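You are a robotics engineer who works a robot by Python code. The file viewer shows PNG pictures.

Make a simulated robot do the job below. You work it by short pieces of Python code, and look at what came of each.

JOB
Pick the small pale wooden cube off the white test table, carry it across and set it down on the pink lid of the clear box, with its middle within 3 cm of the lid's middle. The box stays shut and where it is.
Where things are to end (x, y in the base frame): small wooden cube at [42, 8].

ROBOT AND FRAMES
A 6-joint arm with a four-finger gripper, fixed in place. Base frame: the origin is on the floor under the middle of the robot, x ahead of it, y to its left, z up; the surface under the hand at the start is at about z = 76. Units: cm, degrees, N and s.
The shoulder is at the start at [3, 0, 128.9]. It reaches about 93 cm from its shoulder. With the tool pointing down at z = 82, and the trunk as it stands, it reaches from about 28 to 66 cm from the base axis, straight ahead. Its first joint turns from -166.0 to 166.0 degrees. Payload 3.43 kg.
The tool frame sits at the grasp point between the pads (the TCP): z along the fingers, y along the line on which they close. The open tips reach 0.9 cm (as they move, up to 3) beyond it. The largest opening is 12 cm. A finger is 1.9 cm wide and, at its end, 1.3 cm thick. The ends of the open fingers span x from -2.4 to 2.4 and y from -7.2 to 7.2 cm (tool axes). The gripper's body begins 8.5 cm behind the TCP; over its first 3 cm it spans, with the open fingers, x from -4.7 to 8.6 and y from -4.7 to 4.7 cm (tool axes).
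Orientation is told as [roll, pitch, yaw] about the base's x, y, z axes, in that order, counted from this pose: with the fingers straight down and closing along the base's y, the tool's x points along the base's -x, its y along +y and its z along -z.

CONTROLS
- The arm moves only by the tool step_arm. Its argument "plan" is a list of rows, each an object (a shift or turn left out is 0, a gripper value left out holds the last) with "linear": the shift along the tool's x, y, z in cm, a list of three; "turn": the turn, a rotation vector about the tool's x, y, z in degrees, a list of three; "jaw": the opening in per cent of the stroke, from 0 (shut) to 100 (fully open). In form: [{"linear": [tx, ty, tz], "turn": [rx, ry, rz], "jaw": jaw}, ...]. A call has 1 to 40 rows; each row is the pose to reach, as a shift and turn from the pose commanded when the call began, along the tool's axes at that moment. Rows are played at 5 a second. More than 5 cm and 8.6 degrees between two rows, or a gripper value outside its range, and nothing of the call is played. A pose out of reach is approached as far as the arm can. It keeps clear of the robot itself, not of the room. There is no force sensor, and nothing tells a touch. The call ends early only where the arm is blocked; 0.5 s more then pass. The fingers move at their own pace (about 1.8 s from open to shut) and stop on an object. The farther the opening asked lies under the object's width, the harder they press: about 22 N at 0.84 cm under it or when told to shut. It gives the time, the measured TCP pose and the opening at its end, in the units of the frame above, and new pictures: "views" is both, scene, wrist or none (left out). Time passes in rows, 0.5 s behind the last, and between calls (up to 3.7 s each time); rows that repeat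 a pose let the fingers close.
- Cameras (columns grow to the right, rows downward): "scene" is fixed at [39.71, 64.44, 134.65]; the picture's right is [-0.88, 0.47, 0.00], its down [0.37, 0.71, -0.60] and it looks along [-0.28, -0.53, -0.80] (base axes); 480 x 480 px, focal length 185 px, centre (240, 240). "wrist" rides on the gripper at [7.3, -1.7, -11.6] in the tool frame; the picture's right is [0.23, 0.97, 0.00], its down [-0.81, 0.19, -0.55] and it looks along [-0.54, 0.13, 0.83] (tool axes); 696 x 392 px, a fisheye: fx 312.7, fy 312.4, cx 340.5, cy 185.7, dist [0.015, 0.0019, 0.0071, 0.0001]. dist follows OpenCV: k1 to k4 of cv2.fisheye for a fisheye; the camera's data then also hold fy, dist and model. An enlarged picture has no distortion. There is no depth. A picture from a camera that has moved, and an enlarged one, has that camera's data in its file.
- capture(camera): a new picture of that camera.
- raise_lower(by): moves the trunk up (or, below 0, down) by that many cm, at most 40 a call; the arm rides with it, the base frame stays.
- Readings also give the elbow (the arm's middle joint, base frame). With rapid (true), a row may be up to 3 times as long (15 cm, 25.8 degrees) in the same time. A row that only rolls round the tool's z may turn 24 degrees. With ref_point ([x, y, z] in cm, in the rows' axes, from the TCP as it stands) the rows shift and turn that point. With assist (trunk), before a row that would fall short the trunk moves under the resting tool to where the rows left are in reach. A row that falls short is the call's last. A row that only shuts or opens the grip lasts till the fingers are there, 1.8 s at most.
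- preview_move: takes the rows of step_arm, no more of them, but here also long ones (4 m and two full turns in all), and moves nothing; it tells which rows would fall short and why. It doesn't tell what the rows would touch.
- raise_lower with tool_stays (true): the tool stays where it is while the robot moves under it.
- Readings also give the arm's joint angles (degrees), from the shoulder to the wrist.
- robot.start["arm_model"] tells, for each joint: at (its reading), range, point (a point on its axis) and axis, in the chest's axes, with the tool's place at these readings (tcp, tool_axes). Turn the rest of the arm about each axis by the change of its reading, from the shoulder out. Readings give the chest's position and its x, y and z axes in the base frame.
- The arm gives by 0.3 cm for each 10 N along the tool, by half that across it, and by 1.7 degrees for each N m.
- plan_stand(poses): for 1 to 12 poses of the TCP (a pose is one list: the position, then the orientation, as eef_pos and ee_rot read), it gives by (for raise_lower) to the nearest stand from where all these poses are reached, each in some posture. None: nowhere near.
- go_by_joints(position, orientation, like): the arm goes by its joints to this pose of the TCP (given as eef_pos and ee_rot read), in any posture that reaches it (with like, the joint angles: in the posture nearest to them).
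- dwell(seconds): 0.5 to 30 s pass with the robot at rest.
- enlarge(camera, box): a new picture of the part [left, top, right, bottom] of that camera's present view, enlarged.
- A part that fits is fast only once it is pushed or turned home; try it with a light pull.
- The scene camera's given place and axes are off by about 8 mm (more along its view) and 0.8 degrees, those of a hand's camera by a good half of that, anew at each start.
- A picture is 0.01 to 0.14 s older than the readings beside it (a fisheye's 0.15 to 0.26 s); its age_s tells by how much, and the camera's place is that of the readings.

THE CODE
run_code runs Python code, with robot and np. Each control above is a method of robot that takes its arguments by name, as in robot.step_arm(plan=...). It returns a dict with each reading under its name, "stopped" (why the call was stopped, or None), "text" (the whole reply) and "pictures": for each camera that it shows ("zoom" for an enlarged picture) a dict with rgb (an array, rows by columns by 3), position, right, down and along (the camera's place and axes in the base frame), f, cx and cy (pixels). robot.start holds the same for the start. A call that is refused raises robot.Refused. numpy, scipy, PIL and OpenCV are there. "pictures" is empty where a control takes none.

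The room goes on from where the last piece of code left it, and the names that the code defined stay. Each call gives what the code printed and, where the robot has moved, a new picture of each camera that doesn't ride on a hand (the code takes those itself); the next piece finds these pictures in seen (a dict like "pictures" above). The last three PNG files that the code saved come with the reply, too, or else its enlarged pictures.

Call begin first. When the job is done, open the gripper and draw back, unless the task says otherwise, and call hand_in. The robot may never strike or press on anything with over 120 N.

Request:
begin()

```text
The code runs in /workdir/runs/start0.
t: 0.0
eef_pos: [28.93, 40.13, 105.89]
ee_rot: [0.1, 0.0, 0.0]
finger_gap: 11.99
joint angles: [-57.2, 38.4, 0.0, 103.7, 0.0, 37.9, 57.2]
elbow: [16.5, 20.82, 154.31]
trunk travel left (down, up): [-20.0, 24.0]
chest position: [-0.0, 0.16, 128.92]
chest axes: [[1.0, -0.0002, 0.0], [0.0002, 1.0, 0.0], [0.0, 0.0, 1.0]]
at 0 s; pictures: scene
```

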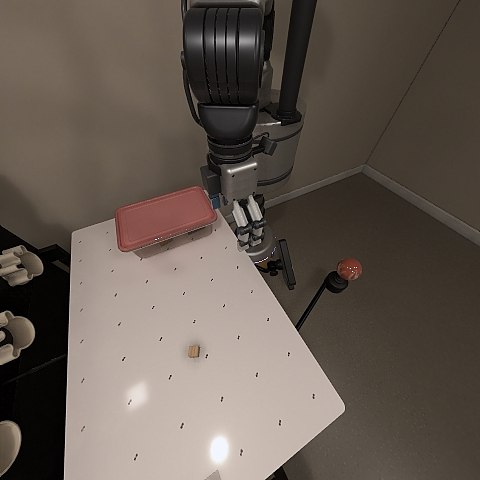

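```python
from PIL import Image
print(robot.start.keys())
print(robot.start['arm_model'])
print(robot.start['text'])
def save(p,name):
    Image.fromarray(np.asarray(p['rgb']).astype(np.uint8)).save(name)
r=robot.capture(camera='wrist'); w0=r['pictures']['wrist']; save(w0,'w0.png')
print({k:v for k,v in w0.items() if k!='rgb'})
r=robot.enlarge(camera='scene',box=[154,312,234,392]); z1=r['pictures']['zoom']; save(z1,'z1.png')
print({k:v for k,v in z1.items() if k!='rgb'}, z1['rgb'].shape)
r=robot.enlarge(camera='scene',box=[100,160,240,300]); z2=r['pictures']['zoom']; save(z2,'z2.png')
print({k:v for k,v in z2.items() if k!='rgb'}, z2['rgb'].shape)
```

```text
dict_keys(['stopped', 'text', 't', 'eef_pos', 'ee_rot', 'finger_gap', 'joint angles', 'elbow', 'trunk travel left (down, up)', 'chest position', 'chest axes', 'pictures', 'arm_model'])
{'at': [-57.2, 38.39, 0.0, 103.75, 0.01, 37.86, 57.21], 'range': [[-164.0, 164.0], [-84.0, 118.0], [0.0, 0.0], [2.0, 147.0], [-164.0, 164.0], [-115.0, 115.0], [-172.0, 172.0]], 'point': [[3.0, 0.0, -16.38], [3.0, 0.0, 0.0], [6.57, 5.54, 8.31], [16.46, 20.9, 25.42], [21.52, 28.74, 19.44], [28.9, 40.19, 1.92], [28.9, 40.19, -5.08]], 'axis': [[0.0, 0.0, -1.0], [-0.8406, 0.5416, 0.0], [0.0, 0.0, 0.0], [-0.8406, 0.5416, 0.0], [0.3325, 0.516, -0.7895], [-0.8405, 0.5417, 0.0001], [0.0, 0.0001, -1.0]], 'slides': [False, False, False, False, False, False, False], 'tcp': [28.9, 40.2, -22.88], 'tool_axes': [[-1.0, 0.0002, 0.0], [0.0002, 1.0, 0.0001], [0.0, 0.0001, -1.0]]}
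t: 0.0
eef_pos: [28.93, 40.13, 105.89]
ee_rot: [0.1, 0.0, 0.0]
finger_gap: 11.99
joint angles: [-57.2, 38.4, 0.0, 103.7, 0.0, 37.9, 57.2]
elbow: [16.5, 20.82, 154.31]
trunk travel left (down, up): [-20.0, 24.0]
chest position: [-0.0, 0.16, 128.92]
chest axes: [[1.0, -0.0002, 0.0], [0.0002, 1.0, 0.0], [0.0, 0.0, 1.0]]
{'position': array([ 21.55,  38.4 , 117.56]), 'right': array([-2.291e-01,  9.734e-01, -6.000e-04]), 'down': array([0.8106, 0.1911, 0.5535]), 'along': array([ 0.5388,  0.1263, -0.8329]), 'f': 312.7, 'cx': 340.5, 'cy': 185.7, 'fy': 312.4, 'dist': array([0.015 , 0.0019, 0.0071, 0.0001]), 'model': 'fisheye', 'age_s': 0.201}
{'position': array([ 39.71,  64.44, 134.65]), 'right': array([-0.8842,  0.4672,  0.    ]), 'down': array([ 0.3733,  0.7066, -0.6011]), 'along': array([-0.2808, -0.5315, -0.7991]), 'f': 1109.2, 'cx': 516.0, 'cy': -432.0, 'age_s': 0.049} (480, 480, 3)
{'position': array([ 39.71,  64.44, 134.65]), 'right': array([-0.8842,  0.4672,  0.    ]), 'down': array([ 0.3733,  0.7066, -0.6011]), 'along': array([-0.2808, -0.5315, -0.7991]), 'f': 633.8, 'cx': 480.0, 'cy': 274.3, 'age_s': 0.049} (480, 480, 3)
at 0 s; pictures: w0.png, z1.png, z2.png
```

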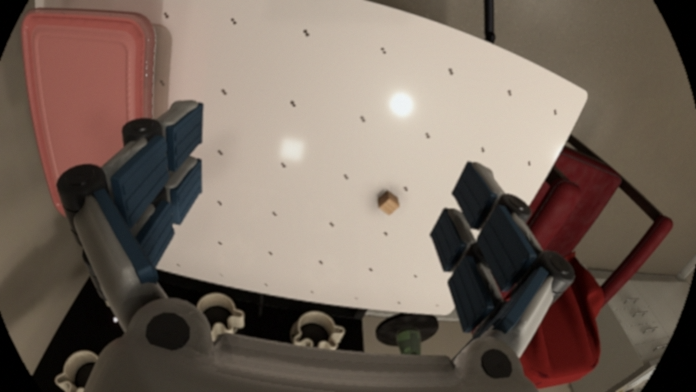

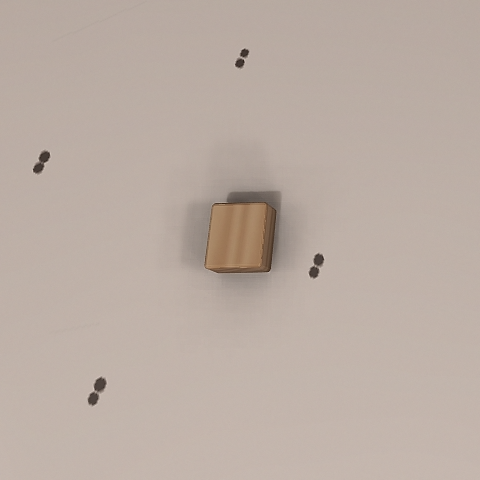

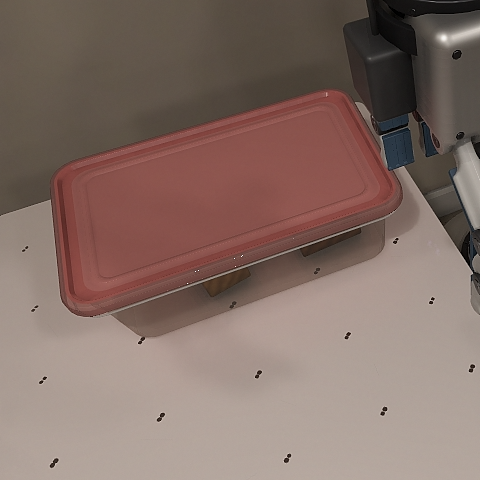

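```python
import cv2
from scipy.spatial.transform import Rotation as Rot
def ray(p,u,v):
    if p.get('model')=='fisheye':
        K=np.array([[p['f'],0,p['cx']],[0,p['fy'],p['cy']],[0,0,1]])
        xy=cv2.fisheye.undistortPoints(np.array([[[u,v]]],float),K,np.array(p['dist'],float))[0,0]
    else:
        xy=[(u-p['cx'])/p['f'],(v-p['cy'])/p.get('fy',p['f'])]
    d=xy[0]*np.array(p['right'])+xy[1]*np.array(p['down'])+np.array(p['along'])
    return np.array(p['position'],float), d/np.linalg.norm(d)
def onz(p,u,v,z):
    o,d=ray(p,u,v); return o+d*(z-o[2])/d[2]
def tri(*rs):
    A=np.zeros((3,3));b=np.zeros(3)
    for o,d in rs:
        M=np.eye(3)-np.outer(d,d);A+=M;b+=M@o
    x=np.linalg.solve(A,b)
    return x,[float(np.linalg.norm((np.eye(3)-np.outer(d,d))@(x-o))) for o,d in rs]
def proj(p,X):
    d=np.array(X,float)-p['position']; c=np.array([d@p['right'],d@p['down'],d@p['along']])
    if p.get('model')=='fisheye':
        K=np.array([[p['f'],0,p['cx']],[0,p['fy'],p['cy']],[0,0,1]])
        return cv2.fisheye.distortPoints(np.array([[c[:2]/c[2]]]),K,np.array(p['dist'],float))[0,0]
    return np.array([p['cx']+p['f']*c[0]/c[2],p['cy']+p['f']*c[1]/c[2]])
np.set_printoptions(precision=2,suppress=True)
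print(tri(ray(z1,240,237),ray(w0,388,202)))
for uv in [(212,203),(267,203),(262,266),(205,268)]: print(onz(z1,*uv,78.5))
for uv in [(52,170),(345,87),(405,205),(68,322)]: print(onz(z2,*uv,86), onz(z2,*uv,88))
r=robot.enlarge(camera='wrist',box=[348,162,428,242]); z3=r['pictures']['zoom']; save(z3,'z3.png')
r=robot.enlarge(camera='wrist',box=[0,0,240,240]); z4=r['pictures']['zoom']; save(z4,'z4.png')
print({k:v for k,v in z3.items() if k!='rgb'}, z3['rgb'].shape)
print({k:v for k,v in z4.items() if k!='rgb'}, z4['rgb'].shape)
```

```text
(array([48.28, 53.05, 77.41]), [0.6524237572450764, 0.652423757245064])
[48.32 51.91 78.5 ]
[46.16 53.05 78.5 ]
[47.18 55.2  78.5 ]
[49.37 54.12 78.5 ]
[57.42 -2.49 86.  ] [56.69  0.26 88.  ]
[23.84 -1.3  86.  ] [24.49  1.4  88.  ]
[25.32 20.39 86.  ] [25.91 22.2  88.  ]
[58.27 19.38 86.  ] [57.5  21.23 88.  ]
{'position': array([ 21.55,  38.4 , 117.56]), 'right': array([-0.23,  0.97, -0.  ]), 'down': array([0.81, 0.19, 0.55]), 'along': array([ 0.54,  0.13, -0.83]), 'f': 2596.4, 'cx': -59.9, 'cy': 206.3, 'age_s': 0.201} (696, 696, 3)
{'position': array([ 21.55,  38.4 , 117.56]), 'right': array([-0.23,  0.97, -0.  ]), 'down': array([0.81, 0.19, 0.55]), 'along': array([ 0.54,  0.13, -0.83]), 'f': 286.1, 'cx': 613.4, 'cy': 613.4, 'age_s': 0.201} (696, 696, 3)
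at 0 s; pictures: z3.png, z4.png
```

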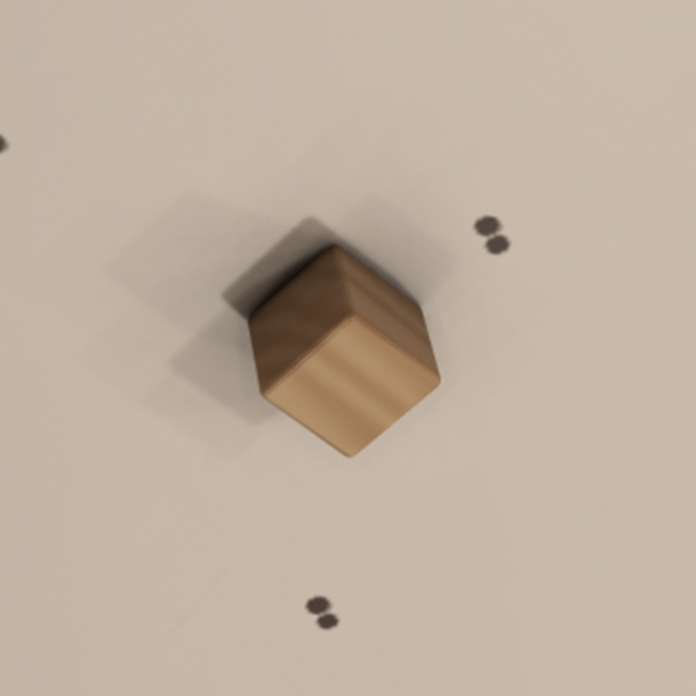

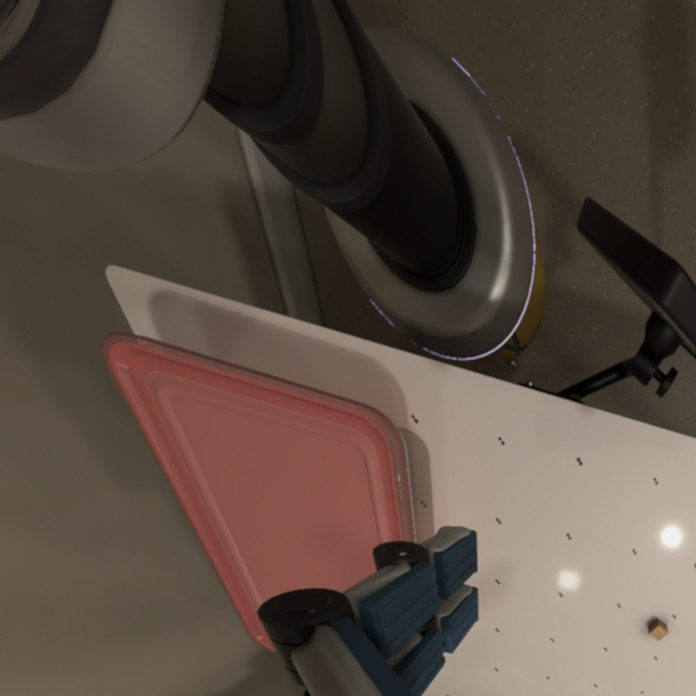

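```python
top3=[(354,314),(441,381),(351,458),(262,394)]
for zt in (78.0,78.5,79):
    P=np.array([onz(z3,*uv,zt) for uv in top3]); print(zt,P.mean(0),[ (round(np.linalg.norm(P[i]-P[i-1]),2), round(np.degrees(np.arctan2(*(P[i]-P[i-1])[[1,0]])),1)) for i in range(4)])
print([onz(z3,*uv,76) for uv in [(336,244),(249,318),(420,304)]])
print(P)
for yaw in (-27,63):
    print(yaw, robot.plan_stand(poses=[[48,53.3,77.5,0,0,yaw],[48,53.3,95,0,0,yaw],[42,8,100,0,0,yaw],[42,8,88,0,0,yaw]])['text'])
```

```text
78.0 [49.39 53.04 78.  ] [(np.float64(2.48), np.float64(153.1)), (np.float64(2.4), np.float64(62.0)), (np.float64(2.45), np.float64(-26.2)), (np.float64(2.43), np.float64(-117.2))]
78.5 [49.04 52.86 78.5 ] [(np.float64(2.45), np.float64(153.1)), (np.float64(2.37), np.float64(62.0)), (np.float64(2.42), np.float64(-26.2)), (np.float64(2.4), np.float64(-117.2))]
79 [48.69 52.67 79.  ] [(np.float64(2.42), np.float64(153.1)), (np.float64(2.34), np.float64(62.0)), (np.float64(2.39), np.float64(-26.2)), (np.float64(2.37), np.float64(-117.2))]
[array([47.53, 52.38, 76.  ]), array([49.62, 51.26, 76.  ]), array([48.51, 54.44, 76.  ])]
[[47.06 52.18 79.  ]
 [48.16 54.24 79.  ]
 [50.3  53.19 79.  ]
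 [49.22 51.08 79.  ]]
-27 by: None
63 by: None
at 0 s; pictures: scene
```

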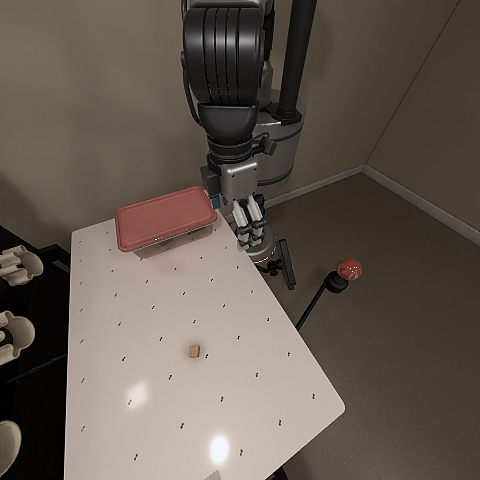

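```python
R0=np.diag([-1.,1,-1])
def R_of(rpy): return Rot.from_euler('xyz',rpy,degrees=True).as_matrix()@R0
def rpy_of(R): return Rot.from_matrix(R@R0.T).as_euler('xyz',degrees=True)
print(R_of([0,-10,63]))
for pit in (0,-5,-8,-10,-12,-15,-20):
    print(pit, robot.plan_stand(poses=[[48.5,53.2,79.3,0,pit,63]])['text'], '|', robot.plan_stand(poses=[[48.5,53.2,79.3,0,pit,63],[47.5,51,92,0,pit,63]])['text'], '|',robot.plan_stand(poses=[[42,8,90,0,pit,0],[42,8,100,0,pit,0]])['text'])
r=robot.enlarge(camera='scene',box=[170,80,350,300]); z5=r['pictures']['zoom']; save(z5,'z5.png')
s0=seen['scene']
print([onz(s0,*uv,76) for uv in [(345,408),(72,232),(240,250),(290,323)]])
```

```text
[[-0.45 -0.89  0.08]
 [-0.88  0.45  0.15]
 [-0.17  0.   -0.98]]
0 by: None | by: None | by: 0.0
-5 by: None | by: None | by: 0.0
-8 by: None | by: None | by: 0.0
-10 by: None | by: None | by: 0.0
-12 by: None | by: None | by: 0.0
-15 by: -20.0 | by: -20.0 | by: 0.0
-20 by: -20.0 | by: -20.0 | by: 0.0
[array([20.36, 80.83, 76.  ]), array([ 78.13, -10.41,  76.  ]), array([21.33, 29.65, 76.  ]), array([20.38, 59.61, 76.  ])]
at 0 s; pictures: scene, z5.png
```

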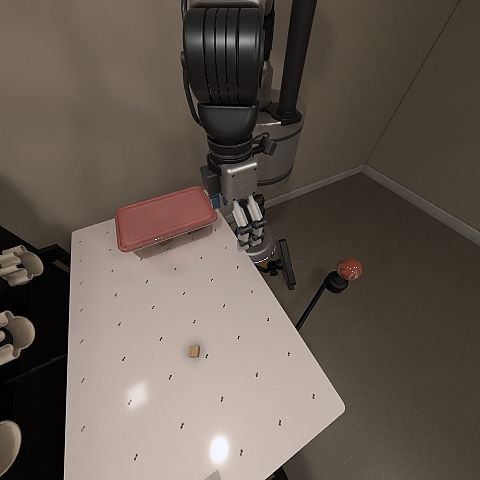

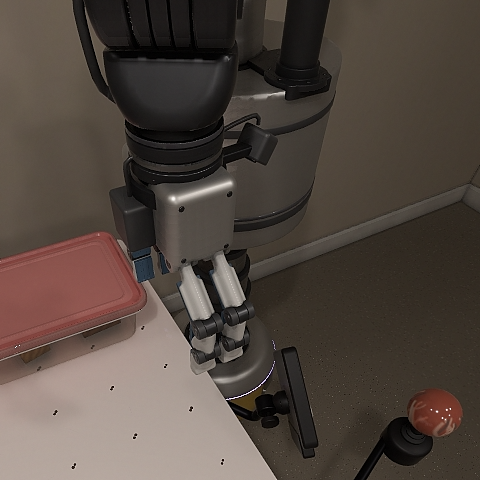

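```python
def axis_dist(p,u,v):
    o,d=ray(p,u,v); t=-(o[:2]@d[:2])/(d[:2]@d[:2]); x=o+t*d; return np.linalg.norm(x[:2]),x
for uv in [(338,60),(330,115),(312,200),(306,220)]: print(uv,axis_dist(z5,*uv))
def onr(p,u,v,R):
    o,d=ray(p,u,v); a=d[:2]@d[:2]; b=2*o[:2]@d[:2]; c=o[:2]@o[:2]-R*R; t=(-b-np.sqrt(b*b-4*a*c))/(2*a); return o+t*d
r=robot.step_arm(plan=[{'jaw':20}],views='both'); print(r['text'])
w1=r['pictures']['wrist']; save(w1,'w1.png')
r=robot.enlarge(camera='scene',box=[200,180,280,260]); z6=r['pictures']['zoom']; save(z6,'z6.png')
```

```text
(338, 60) (np.float64(16.842640989230016), array([-12.01,  11.81, 112.47]))
(330, 115) (np.float64(17.65043341131045), array([-12.45,  12.51, 104.94]))
(312, 200) (np.float64(18.22931274873679), array([-12.76,  13.02,  89.63]))
(306, 220) (np.float64(18.05746437980778), array([-12.67,  12.87,  85.04]))
t: 1.6
eef_pos: [28.93, 40.12, 105.89]
ee_rot: [0.1, 0.0, 0.0]
finger_gap: 2.42
joint angles: [-57.2, 38.4, 0.0, 103.8, 0.0, 37.8, 57.2]
elbow: [16.5, 20.82, 154.31]
joints allow a turn about the tool's z of: [110.0, -230.0]
trunk travel left (down, up): [-20.0, 24.0]
chest position: [-0.0, 0.16, 128.92]
chest axes: [[1.0, 0.0, 0.0], [0.0, 1.0, 0.0], [0.0, 0.0, 1.0]]
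at 2 s; pictures: scene, w1.png, z6.png
```

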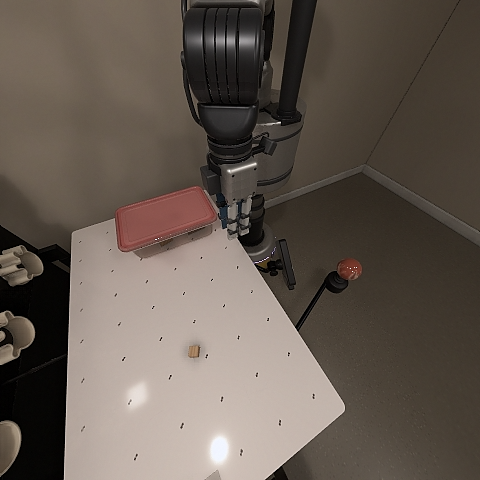

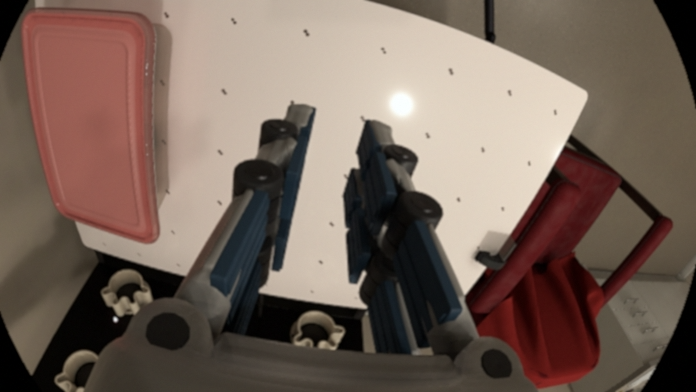

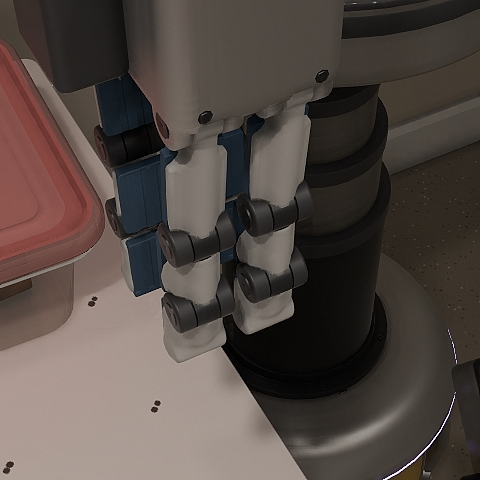

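```python
rim=[(222,10),(215,65),(200,105),(175,140),(140,160),(100,169),(50,167),(5,152)]
for z in (80,83,86):
    P=np.array([onz(z4,*uv,z) for uv in rim])
    A=np.c_[2*P[:,:2],np.ones(len(P))]; s=np.linalg.lstsq(A,(P[:,:2]**2).sum(1),rcond=None)[0]
    print(z,'centre',s[:2],'R',np.sqrt(s[2]+s[0]**2+s[1]**2)); print(P[:,:2].T)
print('table edge',[onz(z4,*uv,76) for uv in [(110,266),(330,328),(500,383),(690,436)]])
def pose(r): return np.array(r['eef_pos'],float),R_of(r['ee_rot'])
p,R=pose(r) if 'eef_pos' in r else (None,None)
print(p)
r=robot.enlarge(camera='wrist',box=[260,80,440,260]); z7=r['pictures']['zoom']; save(z7,'z7.png')
r=robot.enlarge(camera='wrist',box=[0,0,260,260]); z8=r['pictures']['zoom']; save(z8,'z8.png')
```

```text
80 centre [-5.31 -9.49] R 20.762717480658942
[[  5.44   7.74   9.75  11.85  13.49  14.68  15.46  15.42]
 [  8.19   6.74   4.89   2.27  -0.88  -4.17  -7.88 -10.65]]
83 centre [-3.16 -5.66] R 19.10435346463192
[[ 6.73  8.84 10.69 12.62 14.13 15.23 15.95 15.91]
 [10.6   9.27  7.57  5.15  2.26 -0.77 -4.18 -6.73]]
86 centre [-1.02 -1.84] R 17.445989448604873
[[ 8.02  9.95 11.63 13.4  14.78 15.78 16.43 16.4 ]
 [13.01 11.8  10.24  8.04  5.4   2.63 -0.48 -2.82]]
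table edge [array([ 20.38, -11.85,  76.  ]), array([20.26,  7.52, 76.  ]), array([20.8 , 24.96, 76.  ]), array([20.66, 47.88, 76.  ])]
None
at 2 s; pictures: z7.png, z8.png
```

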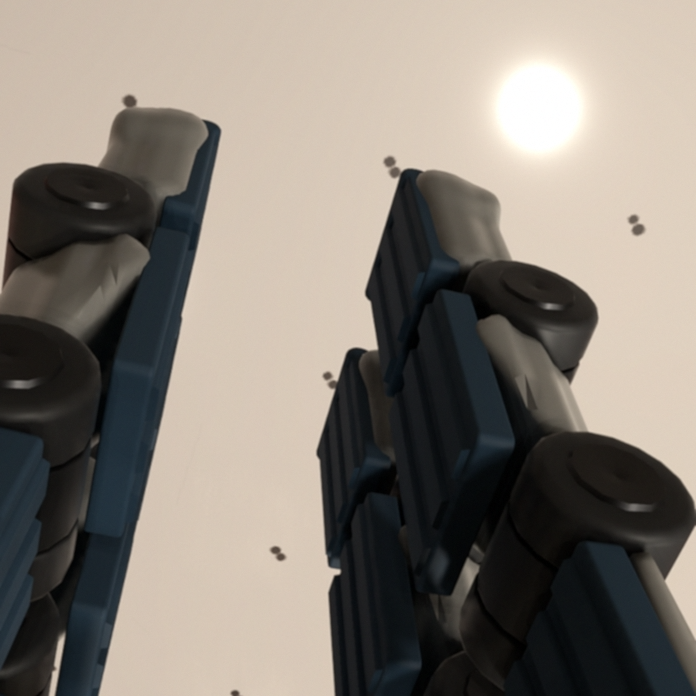

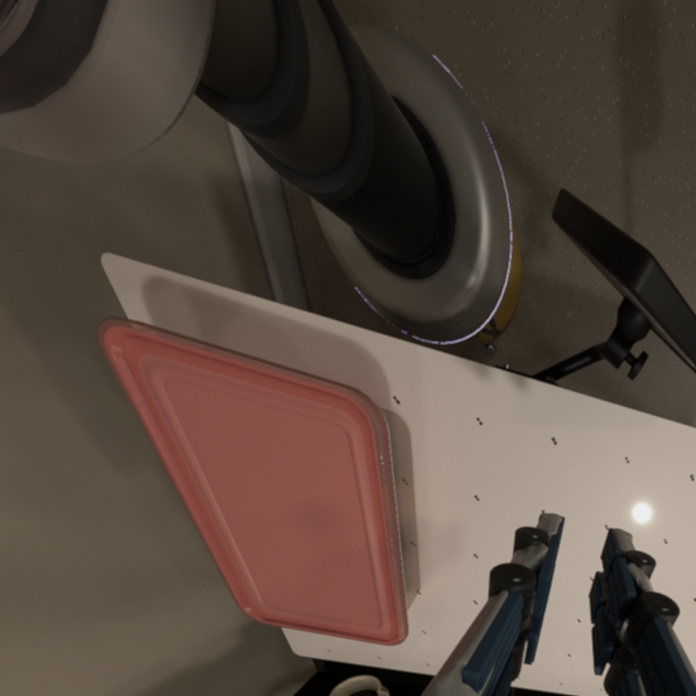

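```python
p=np.array([28.93,40.12,105.89]);R=R_of([0.1,0,0])
def tool_plane(pic,u,v,p,R,ax,val):
    o,d=ray(pic,u,v); o=R.T@(o-p); d=R.T@d; return o+d*(val-o[ax])/d[ax]
for uv in [(410,170),(367,292),(355,350),(319,455),(440,262)]: print(uv,tool_plane(z7,*uv,p,R,1,1.21), tool_plane(z7,*uv,p,R,0,2.4))
print(tool_plane(z7,218,123,p,R,0,2.4))
# lid inner panel corners: scene zoom z2 vs wrist zoom z8
pairs=[((82,176),(261,607)),((331,103),(155,370)),((368,192),(349,420)),((98,281),(378,618))]
for a,b in pairs: print(tri(ray(z2,*a),ray(z8,*b)))
r=robot.step_arm(plan=[{'jaw':60}]); 
r=robot.raise_lower(by=-10,tool_stays=True); print(r['text'])
```

```text
(410, 170) [1.45 1.21 4.66] [2.4  0.74 2.05]
(367, 292) [-0.99  1.21  5.24] [ 2.4   0.02 -1.61]
(355, 350) [-1.85  1.21  4.75] [ 2.4  -0.14 -2.82]
(319, 455) [-4.43  1.21  5.2 ] [ 2.4  -0.48 -4.55]
(440, 262) [1.78 1.21 0.85] [ 2.4   0.89 -0.53]
[ 2.4  -1.76  2.16]
(array([54.46,  0.45, 87.2 ]), [0.7088107844922014, 0.7088107844922025])
(array([27.24,  4.24, 89.19]), [0.46709863709072846, 0.46709863709073574])
(array([28.05, 15.99, 85.64]), [0.3736269707577464, 0.3736269707577597])
(array([55.93, 13.4 , 84.36]), [0.5368709176378067, 0.5368709176378128])
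t: 4.7
eef_pos: [28.93, 40.11, 105.92]
ee_rot: [0.1, 0.0, 0.0]
finger_gap: 7.23
joint angles: [-57.2, 28.4, 0.0, 100.5, 0.0, 51.1, 57.2]
elbow: [13.88, 17.08, 148.47]
trunk travel left (down, up): [-10.0, 34.0]
chest position: [0.04, -0.05, 119.01]
chest axes: [[1.0, 0.0, 0.0], [0.0, 1.0, -0.0001], [0.0, 0.0001, 1.0]]
at 5 s; pictures: scene
```

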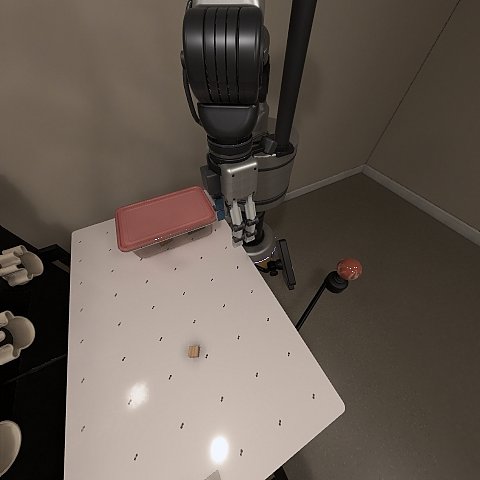

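```python
state={'p':p.copy(),'R':R.copy()}  # commanded pose
views=[]
def rows_to(p0,R0_,p1,R1,step=2.5,astep=6,jaw=None,ease=True):
    dp=R0_.T@(np.array(p1,float)-p0); rv=Rot.from_matrix(R0_.T@R1).as_rotvec(degrees=True)
    n=int(max(1,np.ceil(np.linalg.norm(dp)/step),np.ceil(np.linalg.norm(rv)/astep)))
    if ease and n>2:
        n=min(39,int(np.ceil(n*1.4))); s=(1-np.cos(np.pi*np.arange(1,n+1)/n))/2
    else: s=np.arange(1,n+1)/n
    rows=[{'linear':(dp*k).tolist(),'turn':(rv*k).tolist()} for k in s]
    if jaw is not None:
        for x in rows: x['jaw']=jaw
    return rows
def move(p1,rpy,views_='none',preview=False,**k):
    global last
    R1=R_of(rpy); rows=rows_to(state['p'],state['R'],p1,R1,**k)
    if preview: return robot.preview_move(plan=rows)
    rows.append(dict(rows[-1]))
    r=robot.step_arm(plan=rows,views=views_); last=r
    pm,Rm=pose(r)
    print('pos',pm,'rot',r['ee_rot'],'gap',r['finger_gap'],'stopped',r['stopped'],'joints',r['joint angles'],'trunk',r['trunk travel left (down, up)'])
    state['p'],state['R']=pm,Rm
    return r
def snap(name):
    r=robot.capture(camera='wrist'); w=r['pictures']['wrist']; save(w,name+'.png'); views.append((name,w,state['p'].copy(),state['R'].copy())); return w
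views.append(('w1',w1,p.copy(),R.copy()))
r=robot.raise_lower(by=-10,tool_stays=True); print(r['text'])
state['p'],state['R']=pose(r)
print(move([44,46,95],[0,-14,63],preview=True)['text'])
print(move([48.5,53.2,79.3],[0,-14,63],preview=True)['text'])
print(move([48.5,53.2,79.3],[0,-10,63],preview=True)['text'])
print(move([48.5,53.2,79.3],[0,-7,63],preview=True)['text'])
```

```text
t: 6.9
eef_pos: [29.09, 40.03, 106.0]
ee_rot: [0.2, -0.1, 0.0]
finger_gap: 7.23
joint angles: [-57.2, 21.5, 0.0, 91.9, 0.0, 66.4, 57.2]
elbow: [11.91, 14.13, 140.28]
trunk travel left (down, up): [0.0, 44.0]
chest position: [0.08, 0.05, 108.94]
chest axes: [[1.0, 0.0, 0.0001], [0.0, 1.0, 0.0001], [-0.0001, -0.0001, 1.0]]
every row is in reach
every row is in reach
every row is in reach
every row is in reach
at 7 s; pictures: scene
```

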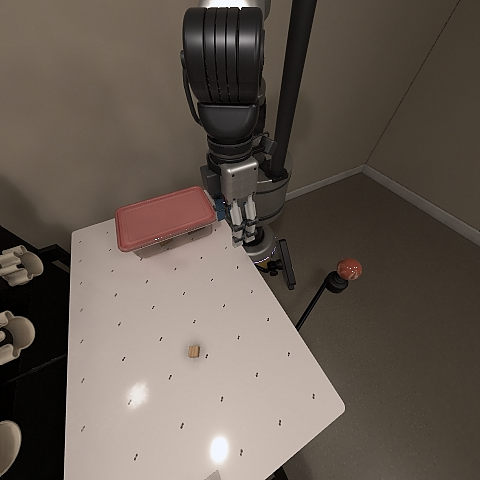

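```python
move([38,44,98],[0,-5,20]); robot.dwell(seconds=0.5); w2=snap('w2')
move([44,47,94],[0,-10,63]); robot.dwell(seconds=0.5); w3=snap('w3')
move([47.3,51,87],[0,-10,63]); robot.dwell(seconds=0.5); w4=snap('w4')
```

```text
pos [37.74 43.92 97.88] rot [-0.2, -4.9, 19.8] gap 7.23 stopped None joints [-53.0, 36.5, 0.0, 82.5, -3.5, 57.1, 34.9] trunk [0.0, 44.0]
pos [44.   47.22 93.97] rot [0.0, -10.1, 63.3] gap 7.23 stopped None joints [-48.0, 46.0, 0.0, 72.5, 3.4, 51.8, -17.1] trunk [0.0, 44.0]
pos [47.29 51.05 87.07] rot [0.2, -9.8, 62.6] gap 7.23 stopped None joints [-48.1, 60.9, 0.0, 56.0, 3.2, 53.7, -16.3] trunk [0.0, 44.0]
at 15 s; pictures: scene, w2.png, w3.png, w4.png
```

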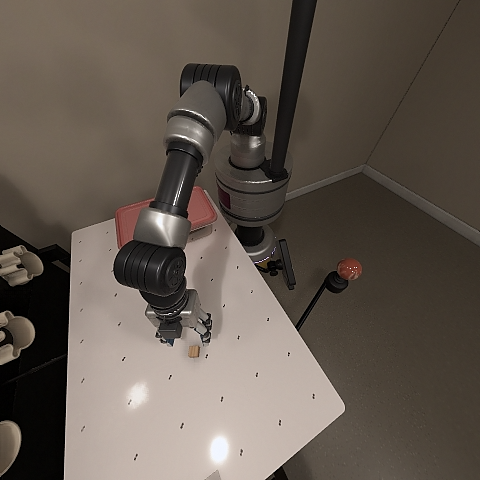

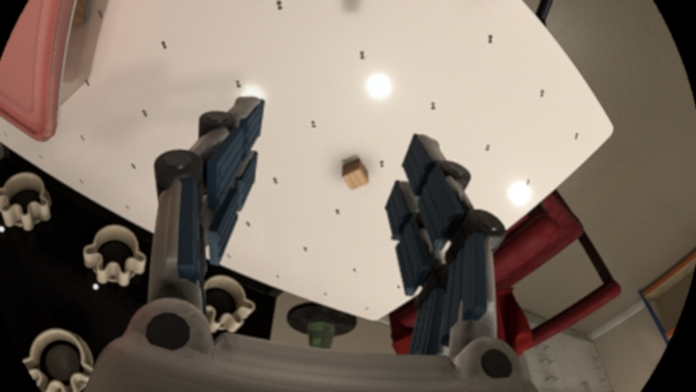

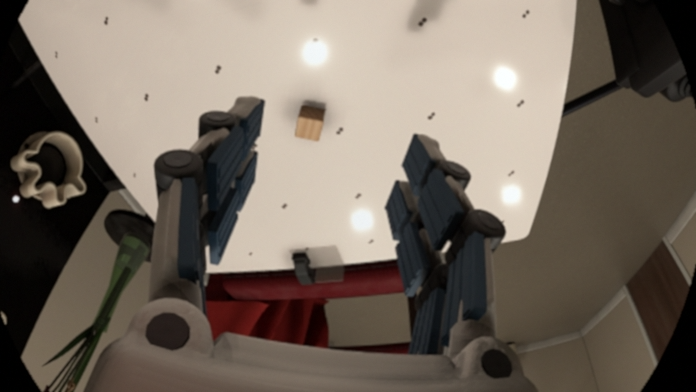

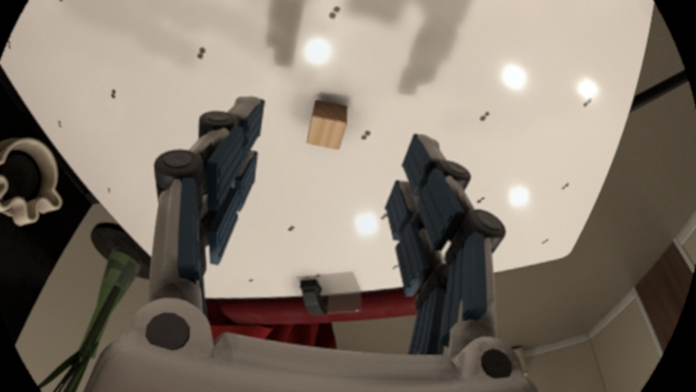

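```python
from scipy import ndimage as ndi
from scipy.optimize import least_squares
def dots(pic):
    g=np.asarray(pic['rgb']).astype(float).mean(2)
    bg=ndi.median_filter(g,size=21)
    d=(bg-g)/np.maximum(bg,1)
    m=(d>0.13)&(bg>120)
    lab,n=ndi.label(m,np.ones((3,3))); out=[]
    for i,sl in enumerate(ndi.find_objects(lab),1):
        mm=lab[sl]==i; a=mm.sum()
        if a<5 or a>130 or max(mm.shape)>18: continue
        y0,y1,x0,x1=sl[0].start-4,sl[0].stop+4,sl[1].start-4,sl[1].stop+4
        if y0<0 or x0<0 or y1>g.shape[0] or x1>g.shape[1]: continue
        pa=g[y0:y1,x0:x1]; b=np.r_[pa[0],pa[-1],pa[:,0],pa[:,-1]]
        if b.min()<0.85*np.median(b) or b.max()>1.12*np.median(b): continue
        w=np.clip(np.median(b)-pa-6,0,None); cy,cx=ndi.center_of_mass(w)
        out.append((x0+cx,y0+cy))
    return out
def collect(vs):
    obs=[];pts=[]
    for k,(n,w,p_,R_) in enumerate(vs):
        for uv in dots(w):
            X=onz(w,*uv,76)
            if not(20<X[0]<78 and -12<X[1]<80): continue
            if np.linalg.norm(X-w['position'])>65: continue
            j=[i for i,Q in enumerate(pts) if np.linalg.norm(Q-X[:2])<2.8]
            if j: j=j[0]
            else: pts.append(X[:2]); j=len(pts)-1
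            obs.append((k,j,uv))
    cnt=np.bincount([o[1] for o in obs]); keep=[j for j in range(len(pts)) if cnt[j]>=2]
    return [(k,keep.index(j),uv) for k,j,uv in obs if j in keep], np.array([pts[j] for j in keep])
def corr(w,c):
    A=np.array([w['right'],w['down'],w['along']]).T
    U,_,Vt=np.linalg.svd(A); A=U@Vt
    B=A@Rot.from_rotvec(c[3:6],degrees=True).as_matrix()
    q=dict(w); q['position']=np.array(w['position'])+A@c[:3]; q['right'],q['down'],q['along']=B.T; return q
def bundle(vs):
    obs,pts=collect(vs)
    def res(x):
        ws=[corr(v[1],x[:6]) for v in vs]; P=x[7:].reshape(-1,2)
        e=[(proj(ws[k],[*P[j],x[6]])-uv)/0.5 for k,j,uv in obs]
        return np.r_[np.concatenate(e),x[:3]/0.5,x[3:6]/0.5]
    s=least_squares(res,np.r_[np.zeros(6),76,pts.ravel()],loss='soft_l1')
    C=np.linalg.inv(s.jac.T@s.jac)
    print('n obs',len(obs),'pts',len(pts),'rms px',0.5*np.sqrt(np.mean(s.fun[:-6]**2)),'\ncam',s.x[:6],'table z',s.x[6],'\nsd',np.sqrt(np.diag(C))[:7])
    return s.x[:6],s.x[6],s.x[7:].reshape(-1,2)
cal,zt,P=bundle(views)
print(P)
r=robot.enlarge(camera='wrist',box=[288,84,368,164]); z9=r['pictures']['zoom']; save(z9,'z9.png')
for uv in [(410,170),(218,123)]: print(tool_plane(corr(z7,cal),*uv,p,R,0,2.4))
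```

```text
n obs 48 pts 18 rms px 0.19970375250600406 
cam [ 0.11  0.06 -0.36 -0.37  0.88 -0.44] table z 76.65231707779128 
sd [0.13 0.34 0.38 0.11 0.17 0.25 0.5 ]
[[26.39 45.69]
 [26.3  55.53]
 [26.1  65.74]
 [25.97 75.74]
 [36.47 55.82]
 [36.17 65.7 ]
 [46.62 25.84]
 [46.14 65.92]
 [56.66 26.02]
 [46.   75.88]
 [56.41 45.95]
 [66.51 46.15]
 [46.33 45.91]
 [46.27 55.88]
 [76.51 56.14]
 [76.44 46.3 ]
 [56.2  66.05]
 [66.23 76.34]]
[2.4  1.1  2.07]
[ 2.4  -1.47  2.11]
at 15 s; pictures: z9.png
```

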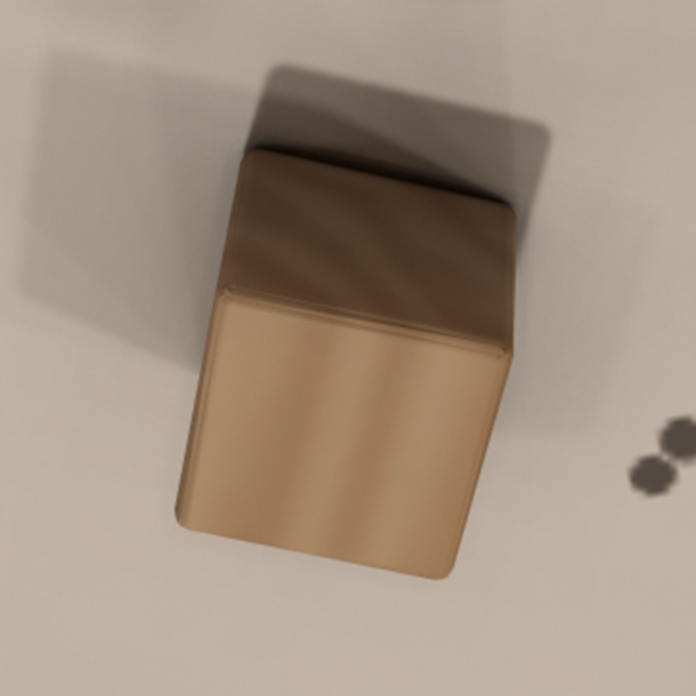

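```python
for i,(pp,rr) in enumerate([([44,50,92],[0,-40,63]),([40,46,93],[28,-10,50]),([40,42,93],[-28,-10,50]),([36,40,94],[0,15,40])]):
    t=move(pp,rr,preview=True)['text']; print(t)
    if 'every row is in reach' in t:
        move(pp,rr); r=robot.dwell(seconds=0.5); state['p'],state['R']=pose(r); snap('c%d'%i)
cal,zt,P=bundle(views)
for uv in [(410,170),(218,123)]: print(tool_plane(corr(z7,cal),*uv,p,R,0,2.4))
```

```text
every row is in reach
pos [44.08 49.82 91.92] rot [-0.3, -39.7, 63.3] gap 7.23 stopped None joints [-46.6, 39.9, 0.0, 100.3, 83.3, 10.3, -96.1] trunk [0.0, 44.0]
every row is in reach
pos [40.13 46.01 92.88] rot [28.1, -10.6, 50.3] gap 7.23 stopped None joints [-39.2, 45.5, 0.0, 81.5, 37.2, 54.8, -36.2] trunk [0.0, 44.0]
every row is in reach
pos [39.89 42.   93.11] rot [-27.8, -9.8, 50.1] gap 7.23 stopped None joints [-61.2, 41.1, 0.0, 89.8, -38.2, 52.1, 38.4] trunk [0.0, 44.0]
every row is in reach
pos [35.97 40.08 93.86] rot [0.1, 14.8, 39.8] gap 7.23 stopped None joints [-49.4, 46.0, 0.0, 73.7, 2.6, 74.9, 8.6] trunk [0.0, 44.0]
n obs 124 pts 32 rms px 0.2795910030693501 
cam [ 0.26 -0.25  0.23 -0.18  0.82 -0.02] table z 76.10524313285778 
sd [0.05 0.04 0.03 0.05 0.07 0.04 0.05]
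[2.4  1.27 2.78]
[ 2.4  -1.31  2.86]
at 27 s; pictures: scene, c1.png, c2.png, c3.png
```

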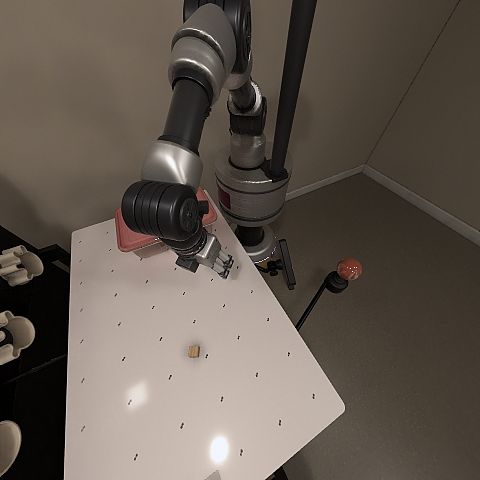

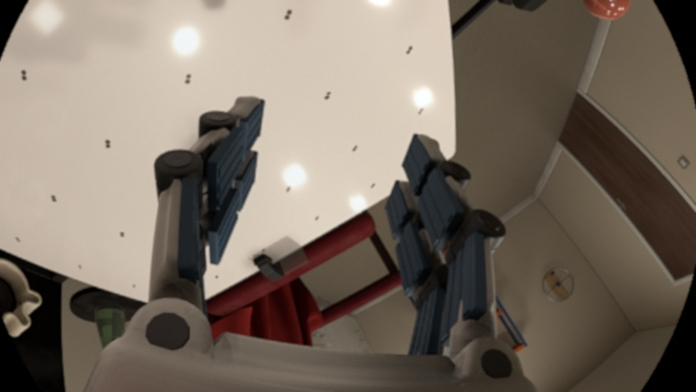

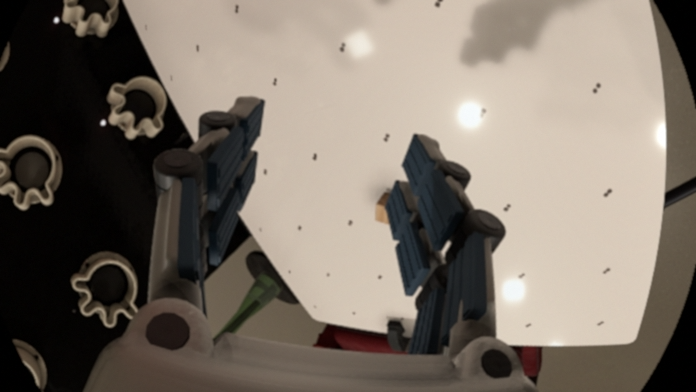

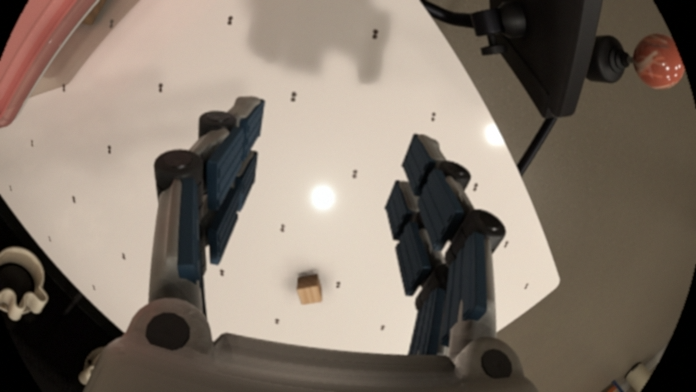

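```python
z9c=corr(z9,cal); z3c=corr(z3,cal)
b=np.array([onz(z9c,*uv,zt) for uv in [(245,148),(519,202)]]); print(b,np.linalg.norm(b[0]-b[1]))
for h in (2.4,2.5,2.6):
    Q=np.array([onz(z9c,*uv,zt+h) for uv in [(222,290),(514,350),(450,583),(175,524)]])
    Q3=np.array([onz(z3c,*uv,zt+h) for uv in top3])
    print(h,Q.mean(0),Q3.mean(0),[ (round(float(np.linalg.norm(Q[i]-Q[i-1])),2), round(float(np.degrees(np.arctan2(*(Q[i]-Q[i-1])[[1,0]]))),1)) for i in range(4)])
move([38,36,104],[0,0,20])
move([38,20,104],[0,0,0]); r=robot.dwell(seconds=0.5); state['p'],state['R']=pose(r); l1=snap('l1')
move([41,8,103],[0,8,0]); r=robot.dwell(seconds=0.5); state['p'],state['R']=pose(r); l2=snap('l2')
```

```text
[[49.13 52.1  76.11]
 [46.9  53.14 76.11]] 2.4559243623480995
2.4 [48.55 53.71 78.51] [48.69 53.73 78.51] [(2.38, -117.1), (2.42, 154.1), (2.44, 63.9), (2.46, -27.4)]
2.5 [48.53 53.64 78.61] [48.62 53.69 78.61] [(2.37, -117.1), (2.41, 154.1), (2.43, 63.9), (2.45, -27.4)]
2.6 [48.51 53.58 78.71] [48.55 53.66 78.71] [(2.35, -117.1), (2.4, 154.1), (2.41, 63.9), (2.44, -27.4)]
pos [ 37.99  36.05 103.88] rot [-0.5, 0.4, 20.3] gap 7.23 stopped None joints [-45.9, 26.8, 0.0, 87.5, -0.2, 66.3, 25.8] trunk [0.0, 44.0]
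pos [ 37.99  20.03 104.02] rot [0.1, -0.1, -0.1] gap 7.23 stopped None joints [-29.7, 11.4, 0.0, 110.2, 0.2, 58.4, 29.8] trunk [0.0, 44.0]
pos [ 40.92   7.99 103.1 ] rot [0.4, 7.9, -0.1] gap 7.23 stopped None joints [-10.7, 14.7, 0.0, 108.0, 2.1, 64.9, 9.8] trunk [0.0, 44.0]
at 35 s; pictures: scene, l1.png, l2.png
```

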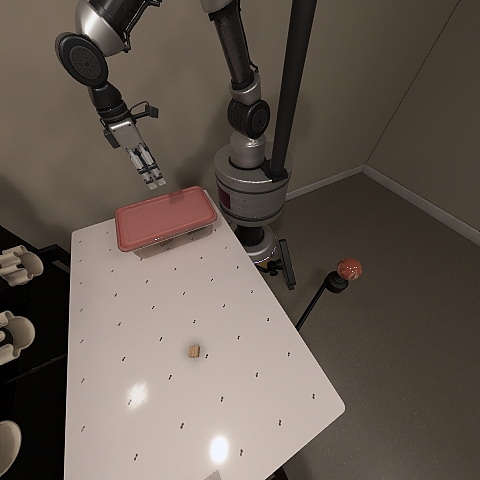

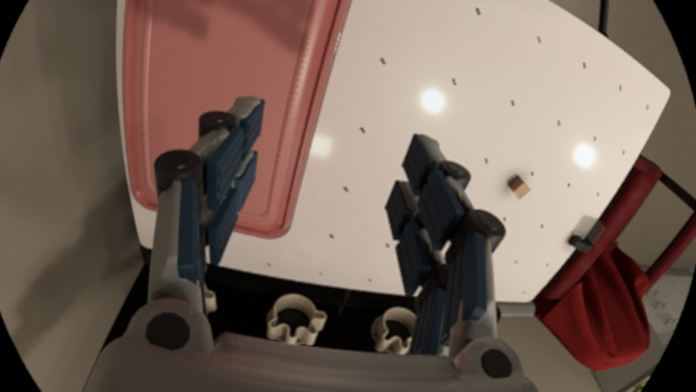

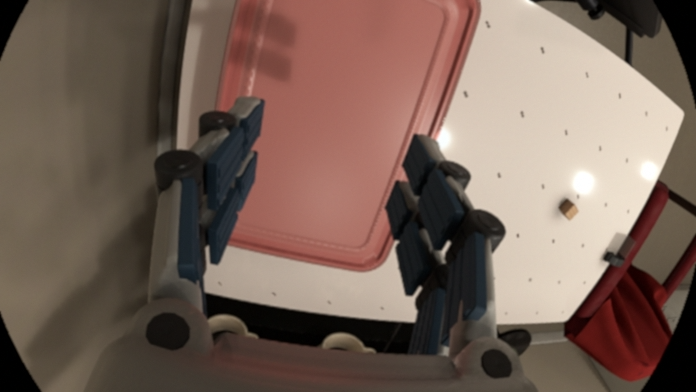

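```python
robot.step_arm(plan=[{'jaw':100}])
move([38,8,104],[0,15,0]); r=robot.dwell(seconds=0.5); state['p'],state['R']=pose(r)
la=robot.enlarge(camera='wrist',box=[160,0,520,360])['pictures']['zoom']; save(la,'la.png'); l3=snap('l3')
move([38,24,104],[-15,15,0]); r=robot.dwell(seconds=0.5); state['p'],state['R']=pose(r)
lb=robot.enlarge(camera='wrist',box=[130,0,490,360])['pictures']['zoom']; save(lb,'lb.png'); l4=snap('l4')
save(la,'la.png');save(lb,'lb.png')
```

```text
pos [ 37.98   7.92 103.97] rot [0.0, 14.9, -0.2] gap 11.96 stopped None joints [-10.8, 14.7, 0.0, 107.5, 2.9, 72.6, 9.7] trunk [0.0, 44.0]
pos [ 37.97  24.12 103.95] rot [-15.1, 14.9, -0.1] gap 11.96 stopped None joints [-36.6, 28.8, 0.0, 87.3, -3.5, 84.7, 35.6] trunk [0.0, 44.0]
at 40 s; pictures: scene, l4.png, la.png, lb.png
```

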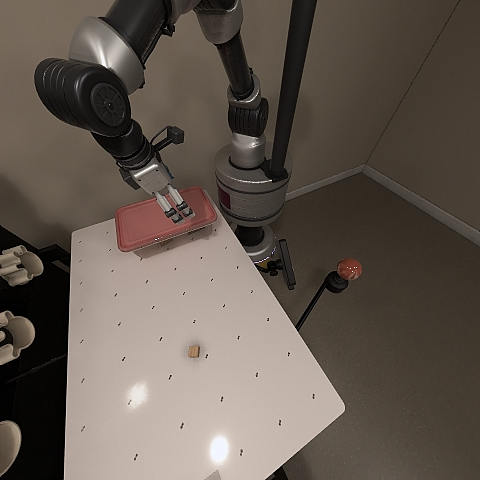

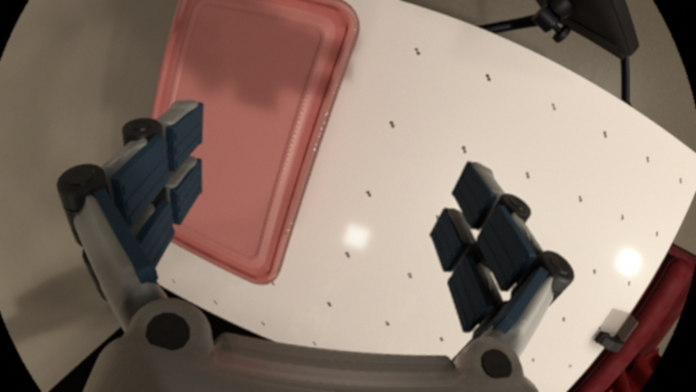

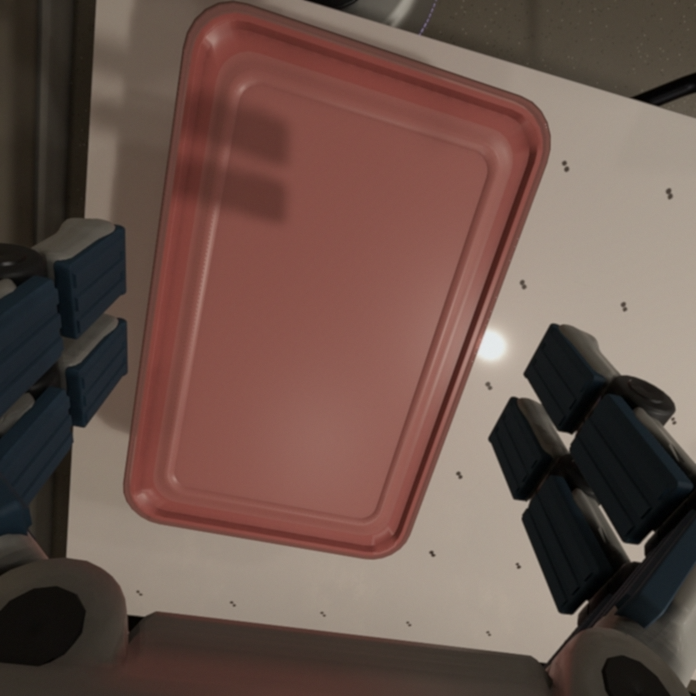

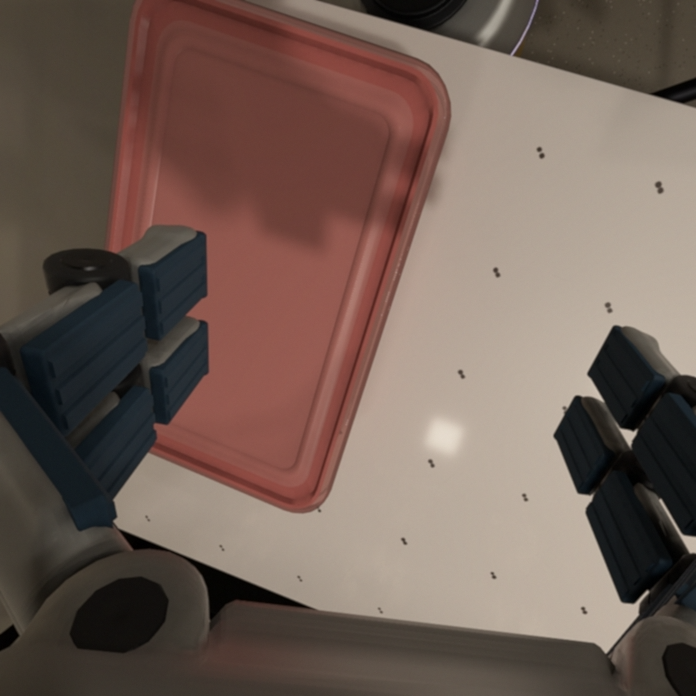

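```python
lac,lbc,z8c=corr(la,cal),corr(lb,cal),corr(z8,cal)
for a,b_,c in [((245,84),(181,47),(158,372)),((487,152),(387,119),(347,420)),((376,515),(295,467),(378,617))]:
    print(tri(ray(lac,*a),ray(lbc,*b_)),tri(ray(lac,*a),ray(lbc,*b_),ray(z8c,*c)))
def ortho(pic,z,x0=20,x1=64,y0=-6,y1=24,s=16):
    xs=np.arange(x0,x1,1/s); ys=np.arange(y1,y0,-1/s); X,Y=np.meshgrid(xs,ys)
    D=np.stack([X,Y,np.full_like(X,z)],-1)-pic['position']
    w=D@pic['along']; u=pic['cx']+pic['f']*(D@pic['right'])/w; v=pic['cy']+pic['f']*(D@pic['down'])/w
    return cv2.remap(np.asarray(pic['rgb']).astype(np.uint8),u.astype(np.float32),v.astype(np.float32),cv2.INTER_CUBIC)
def enh(im):
    g=im.astype(float).mean(2); h=ndi.gaussian_filter(g,1)-ndi.gaussian_filter(g,8); return np.clip(128+h*18,0,255).astype(np.uint8)
for z in (85,):
    Image.fromarray(np.vstack([enh(ortho(q,z)) for q in (lac,lbc,z8c)])).save('o.png')
```

```text
(array([28.49,  1.34, 85.91]), [0.10331254370103984, 0.10331254370104734]) (array([28.37,  1.24, 85.79]), [0.2122807306683537, 0.01234750434515012, 0.20204329516528688])
(array([28.85, 16.11, 86.14]), [0.0981768768445159, 0.09817687684451237]) (array([28.59, 16.14, 85.34]), [0.2161425433568717, 0.3602599974026042, 0.30508704270841897])
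(array([55.4 , 15.75, 86.34]), [0.04725662419535406, 0.04725662419534668]) (array([54.94, 15.56, 86.23]), [0.5019124756749906, 0.4502535614422392, 0.9404982099096563])
at 40 s; pictures: o.png
```

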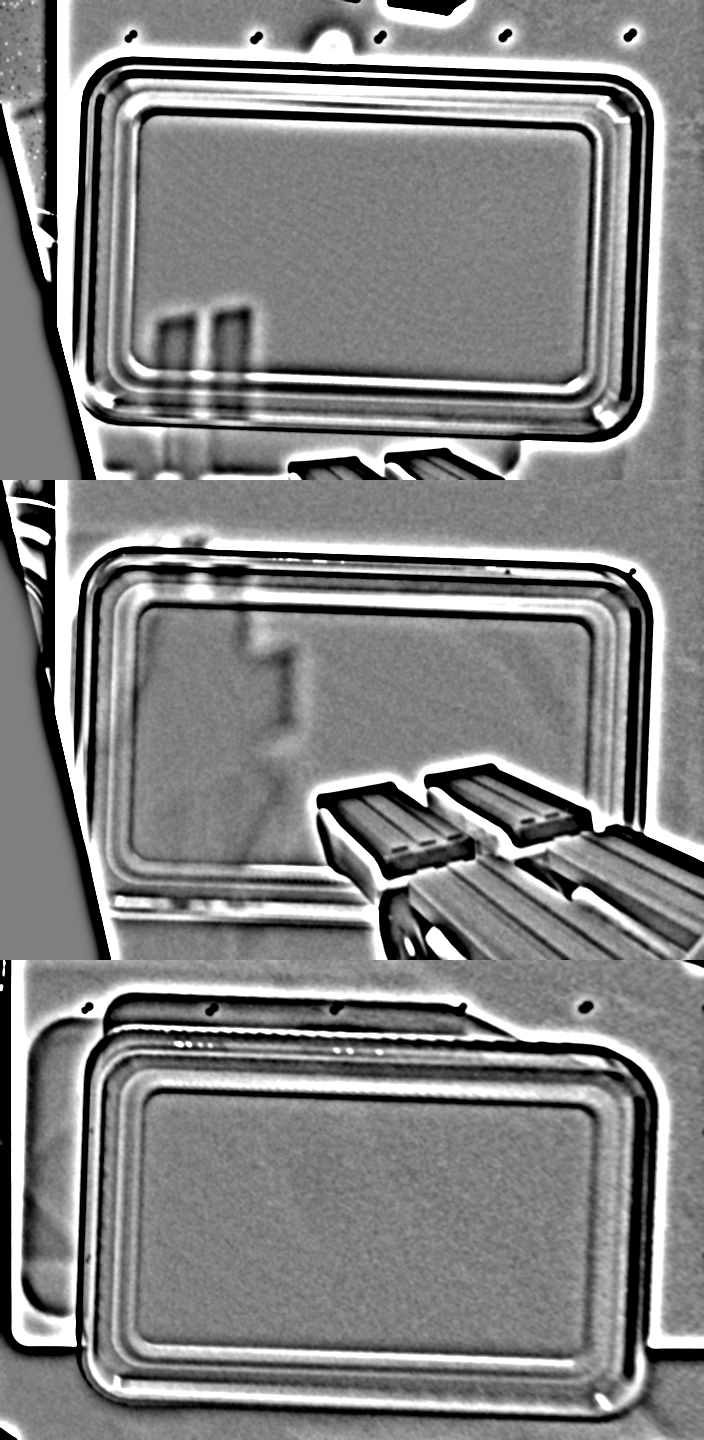

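```python
cube=np.array([48.55,53.65,77.33])
G=[0,-9,63.4]; Rg=R_of(G); zg=79.8
pg=np.array([*cube[:2],77.6])-Rg[:,2]*((zg-77.6)/-Rg[2,2]); print(pg)
move([42,44,100],[0,-9,45],jaw=50)
move(pg+[0,0,5],G)
r=robot.dwell(seconds=0.5); state['p'],state['R']=pose(r)
print(move(pg,G,preview=True)['text'])
g1=snap('g1')
zz=robot.enlarge(camera='wrist',box=[240,60,440,260])['pictures']['zoom']
zc=corr(zz,cal); im=np.asarray(zz['rgb']).astype(np.uint8).copy()
Rc=Rot.from_euler('z',63.4,degrees=True).as_matrix()
for sx in(-1,1):
  for sy in(-1,1):
    for sz in(-1,1):
      cv2.circle(im,tuple(int(round(t)) for t in proj(zc,cube+Rc@np.array([sx,sy,sz])*1.225)),3,(0,255,0),-1)
Image.fromarray(im).save('g1z.png')
```

```text
[48.39 53.34 79.8 ]
pos [ 41.95  44.02 100.09] rot [0.3, -9.0, 45.2] gap 5.98 stopped None joints [-48.5, 36.1, 0.0, 79.6, -0.3, 55.3, 3.4] trunk [0.0, 44.0]
pos [48.29 53.11 84.71] rot [0.0, -8.8, 63.1] gap 5.98 stopped None joints [-48.8, 69.9, 0.0, 41.5, 2.4, 60.2, -15.4] trunk [0.0, 44.0]
every row is in reach
at 47 s; pictures: scene, g1.png, g1z.png
```

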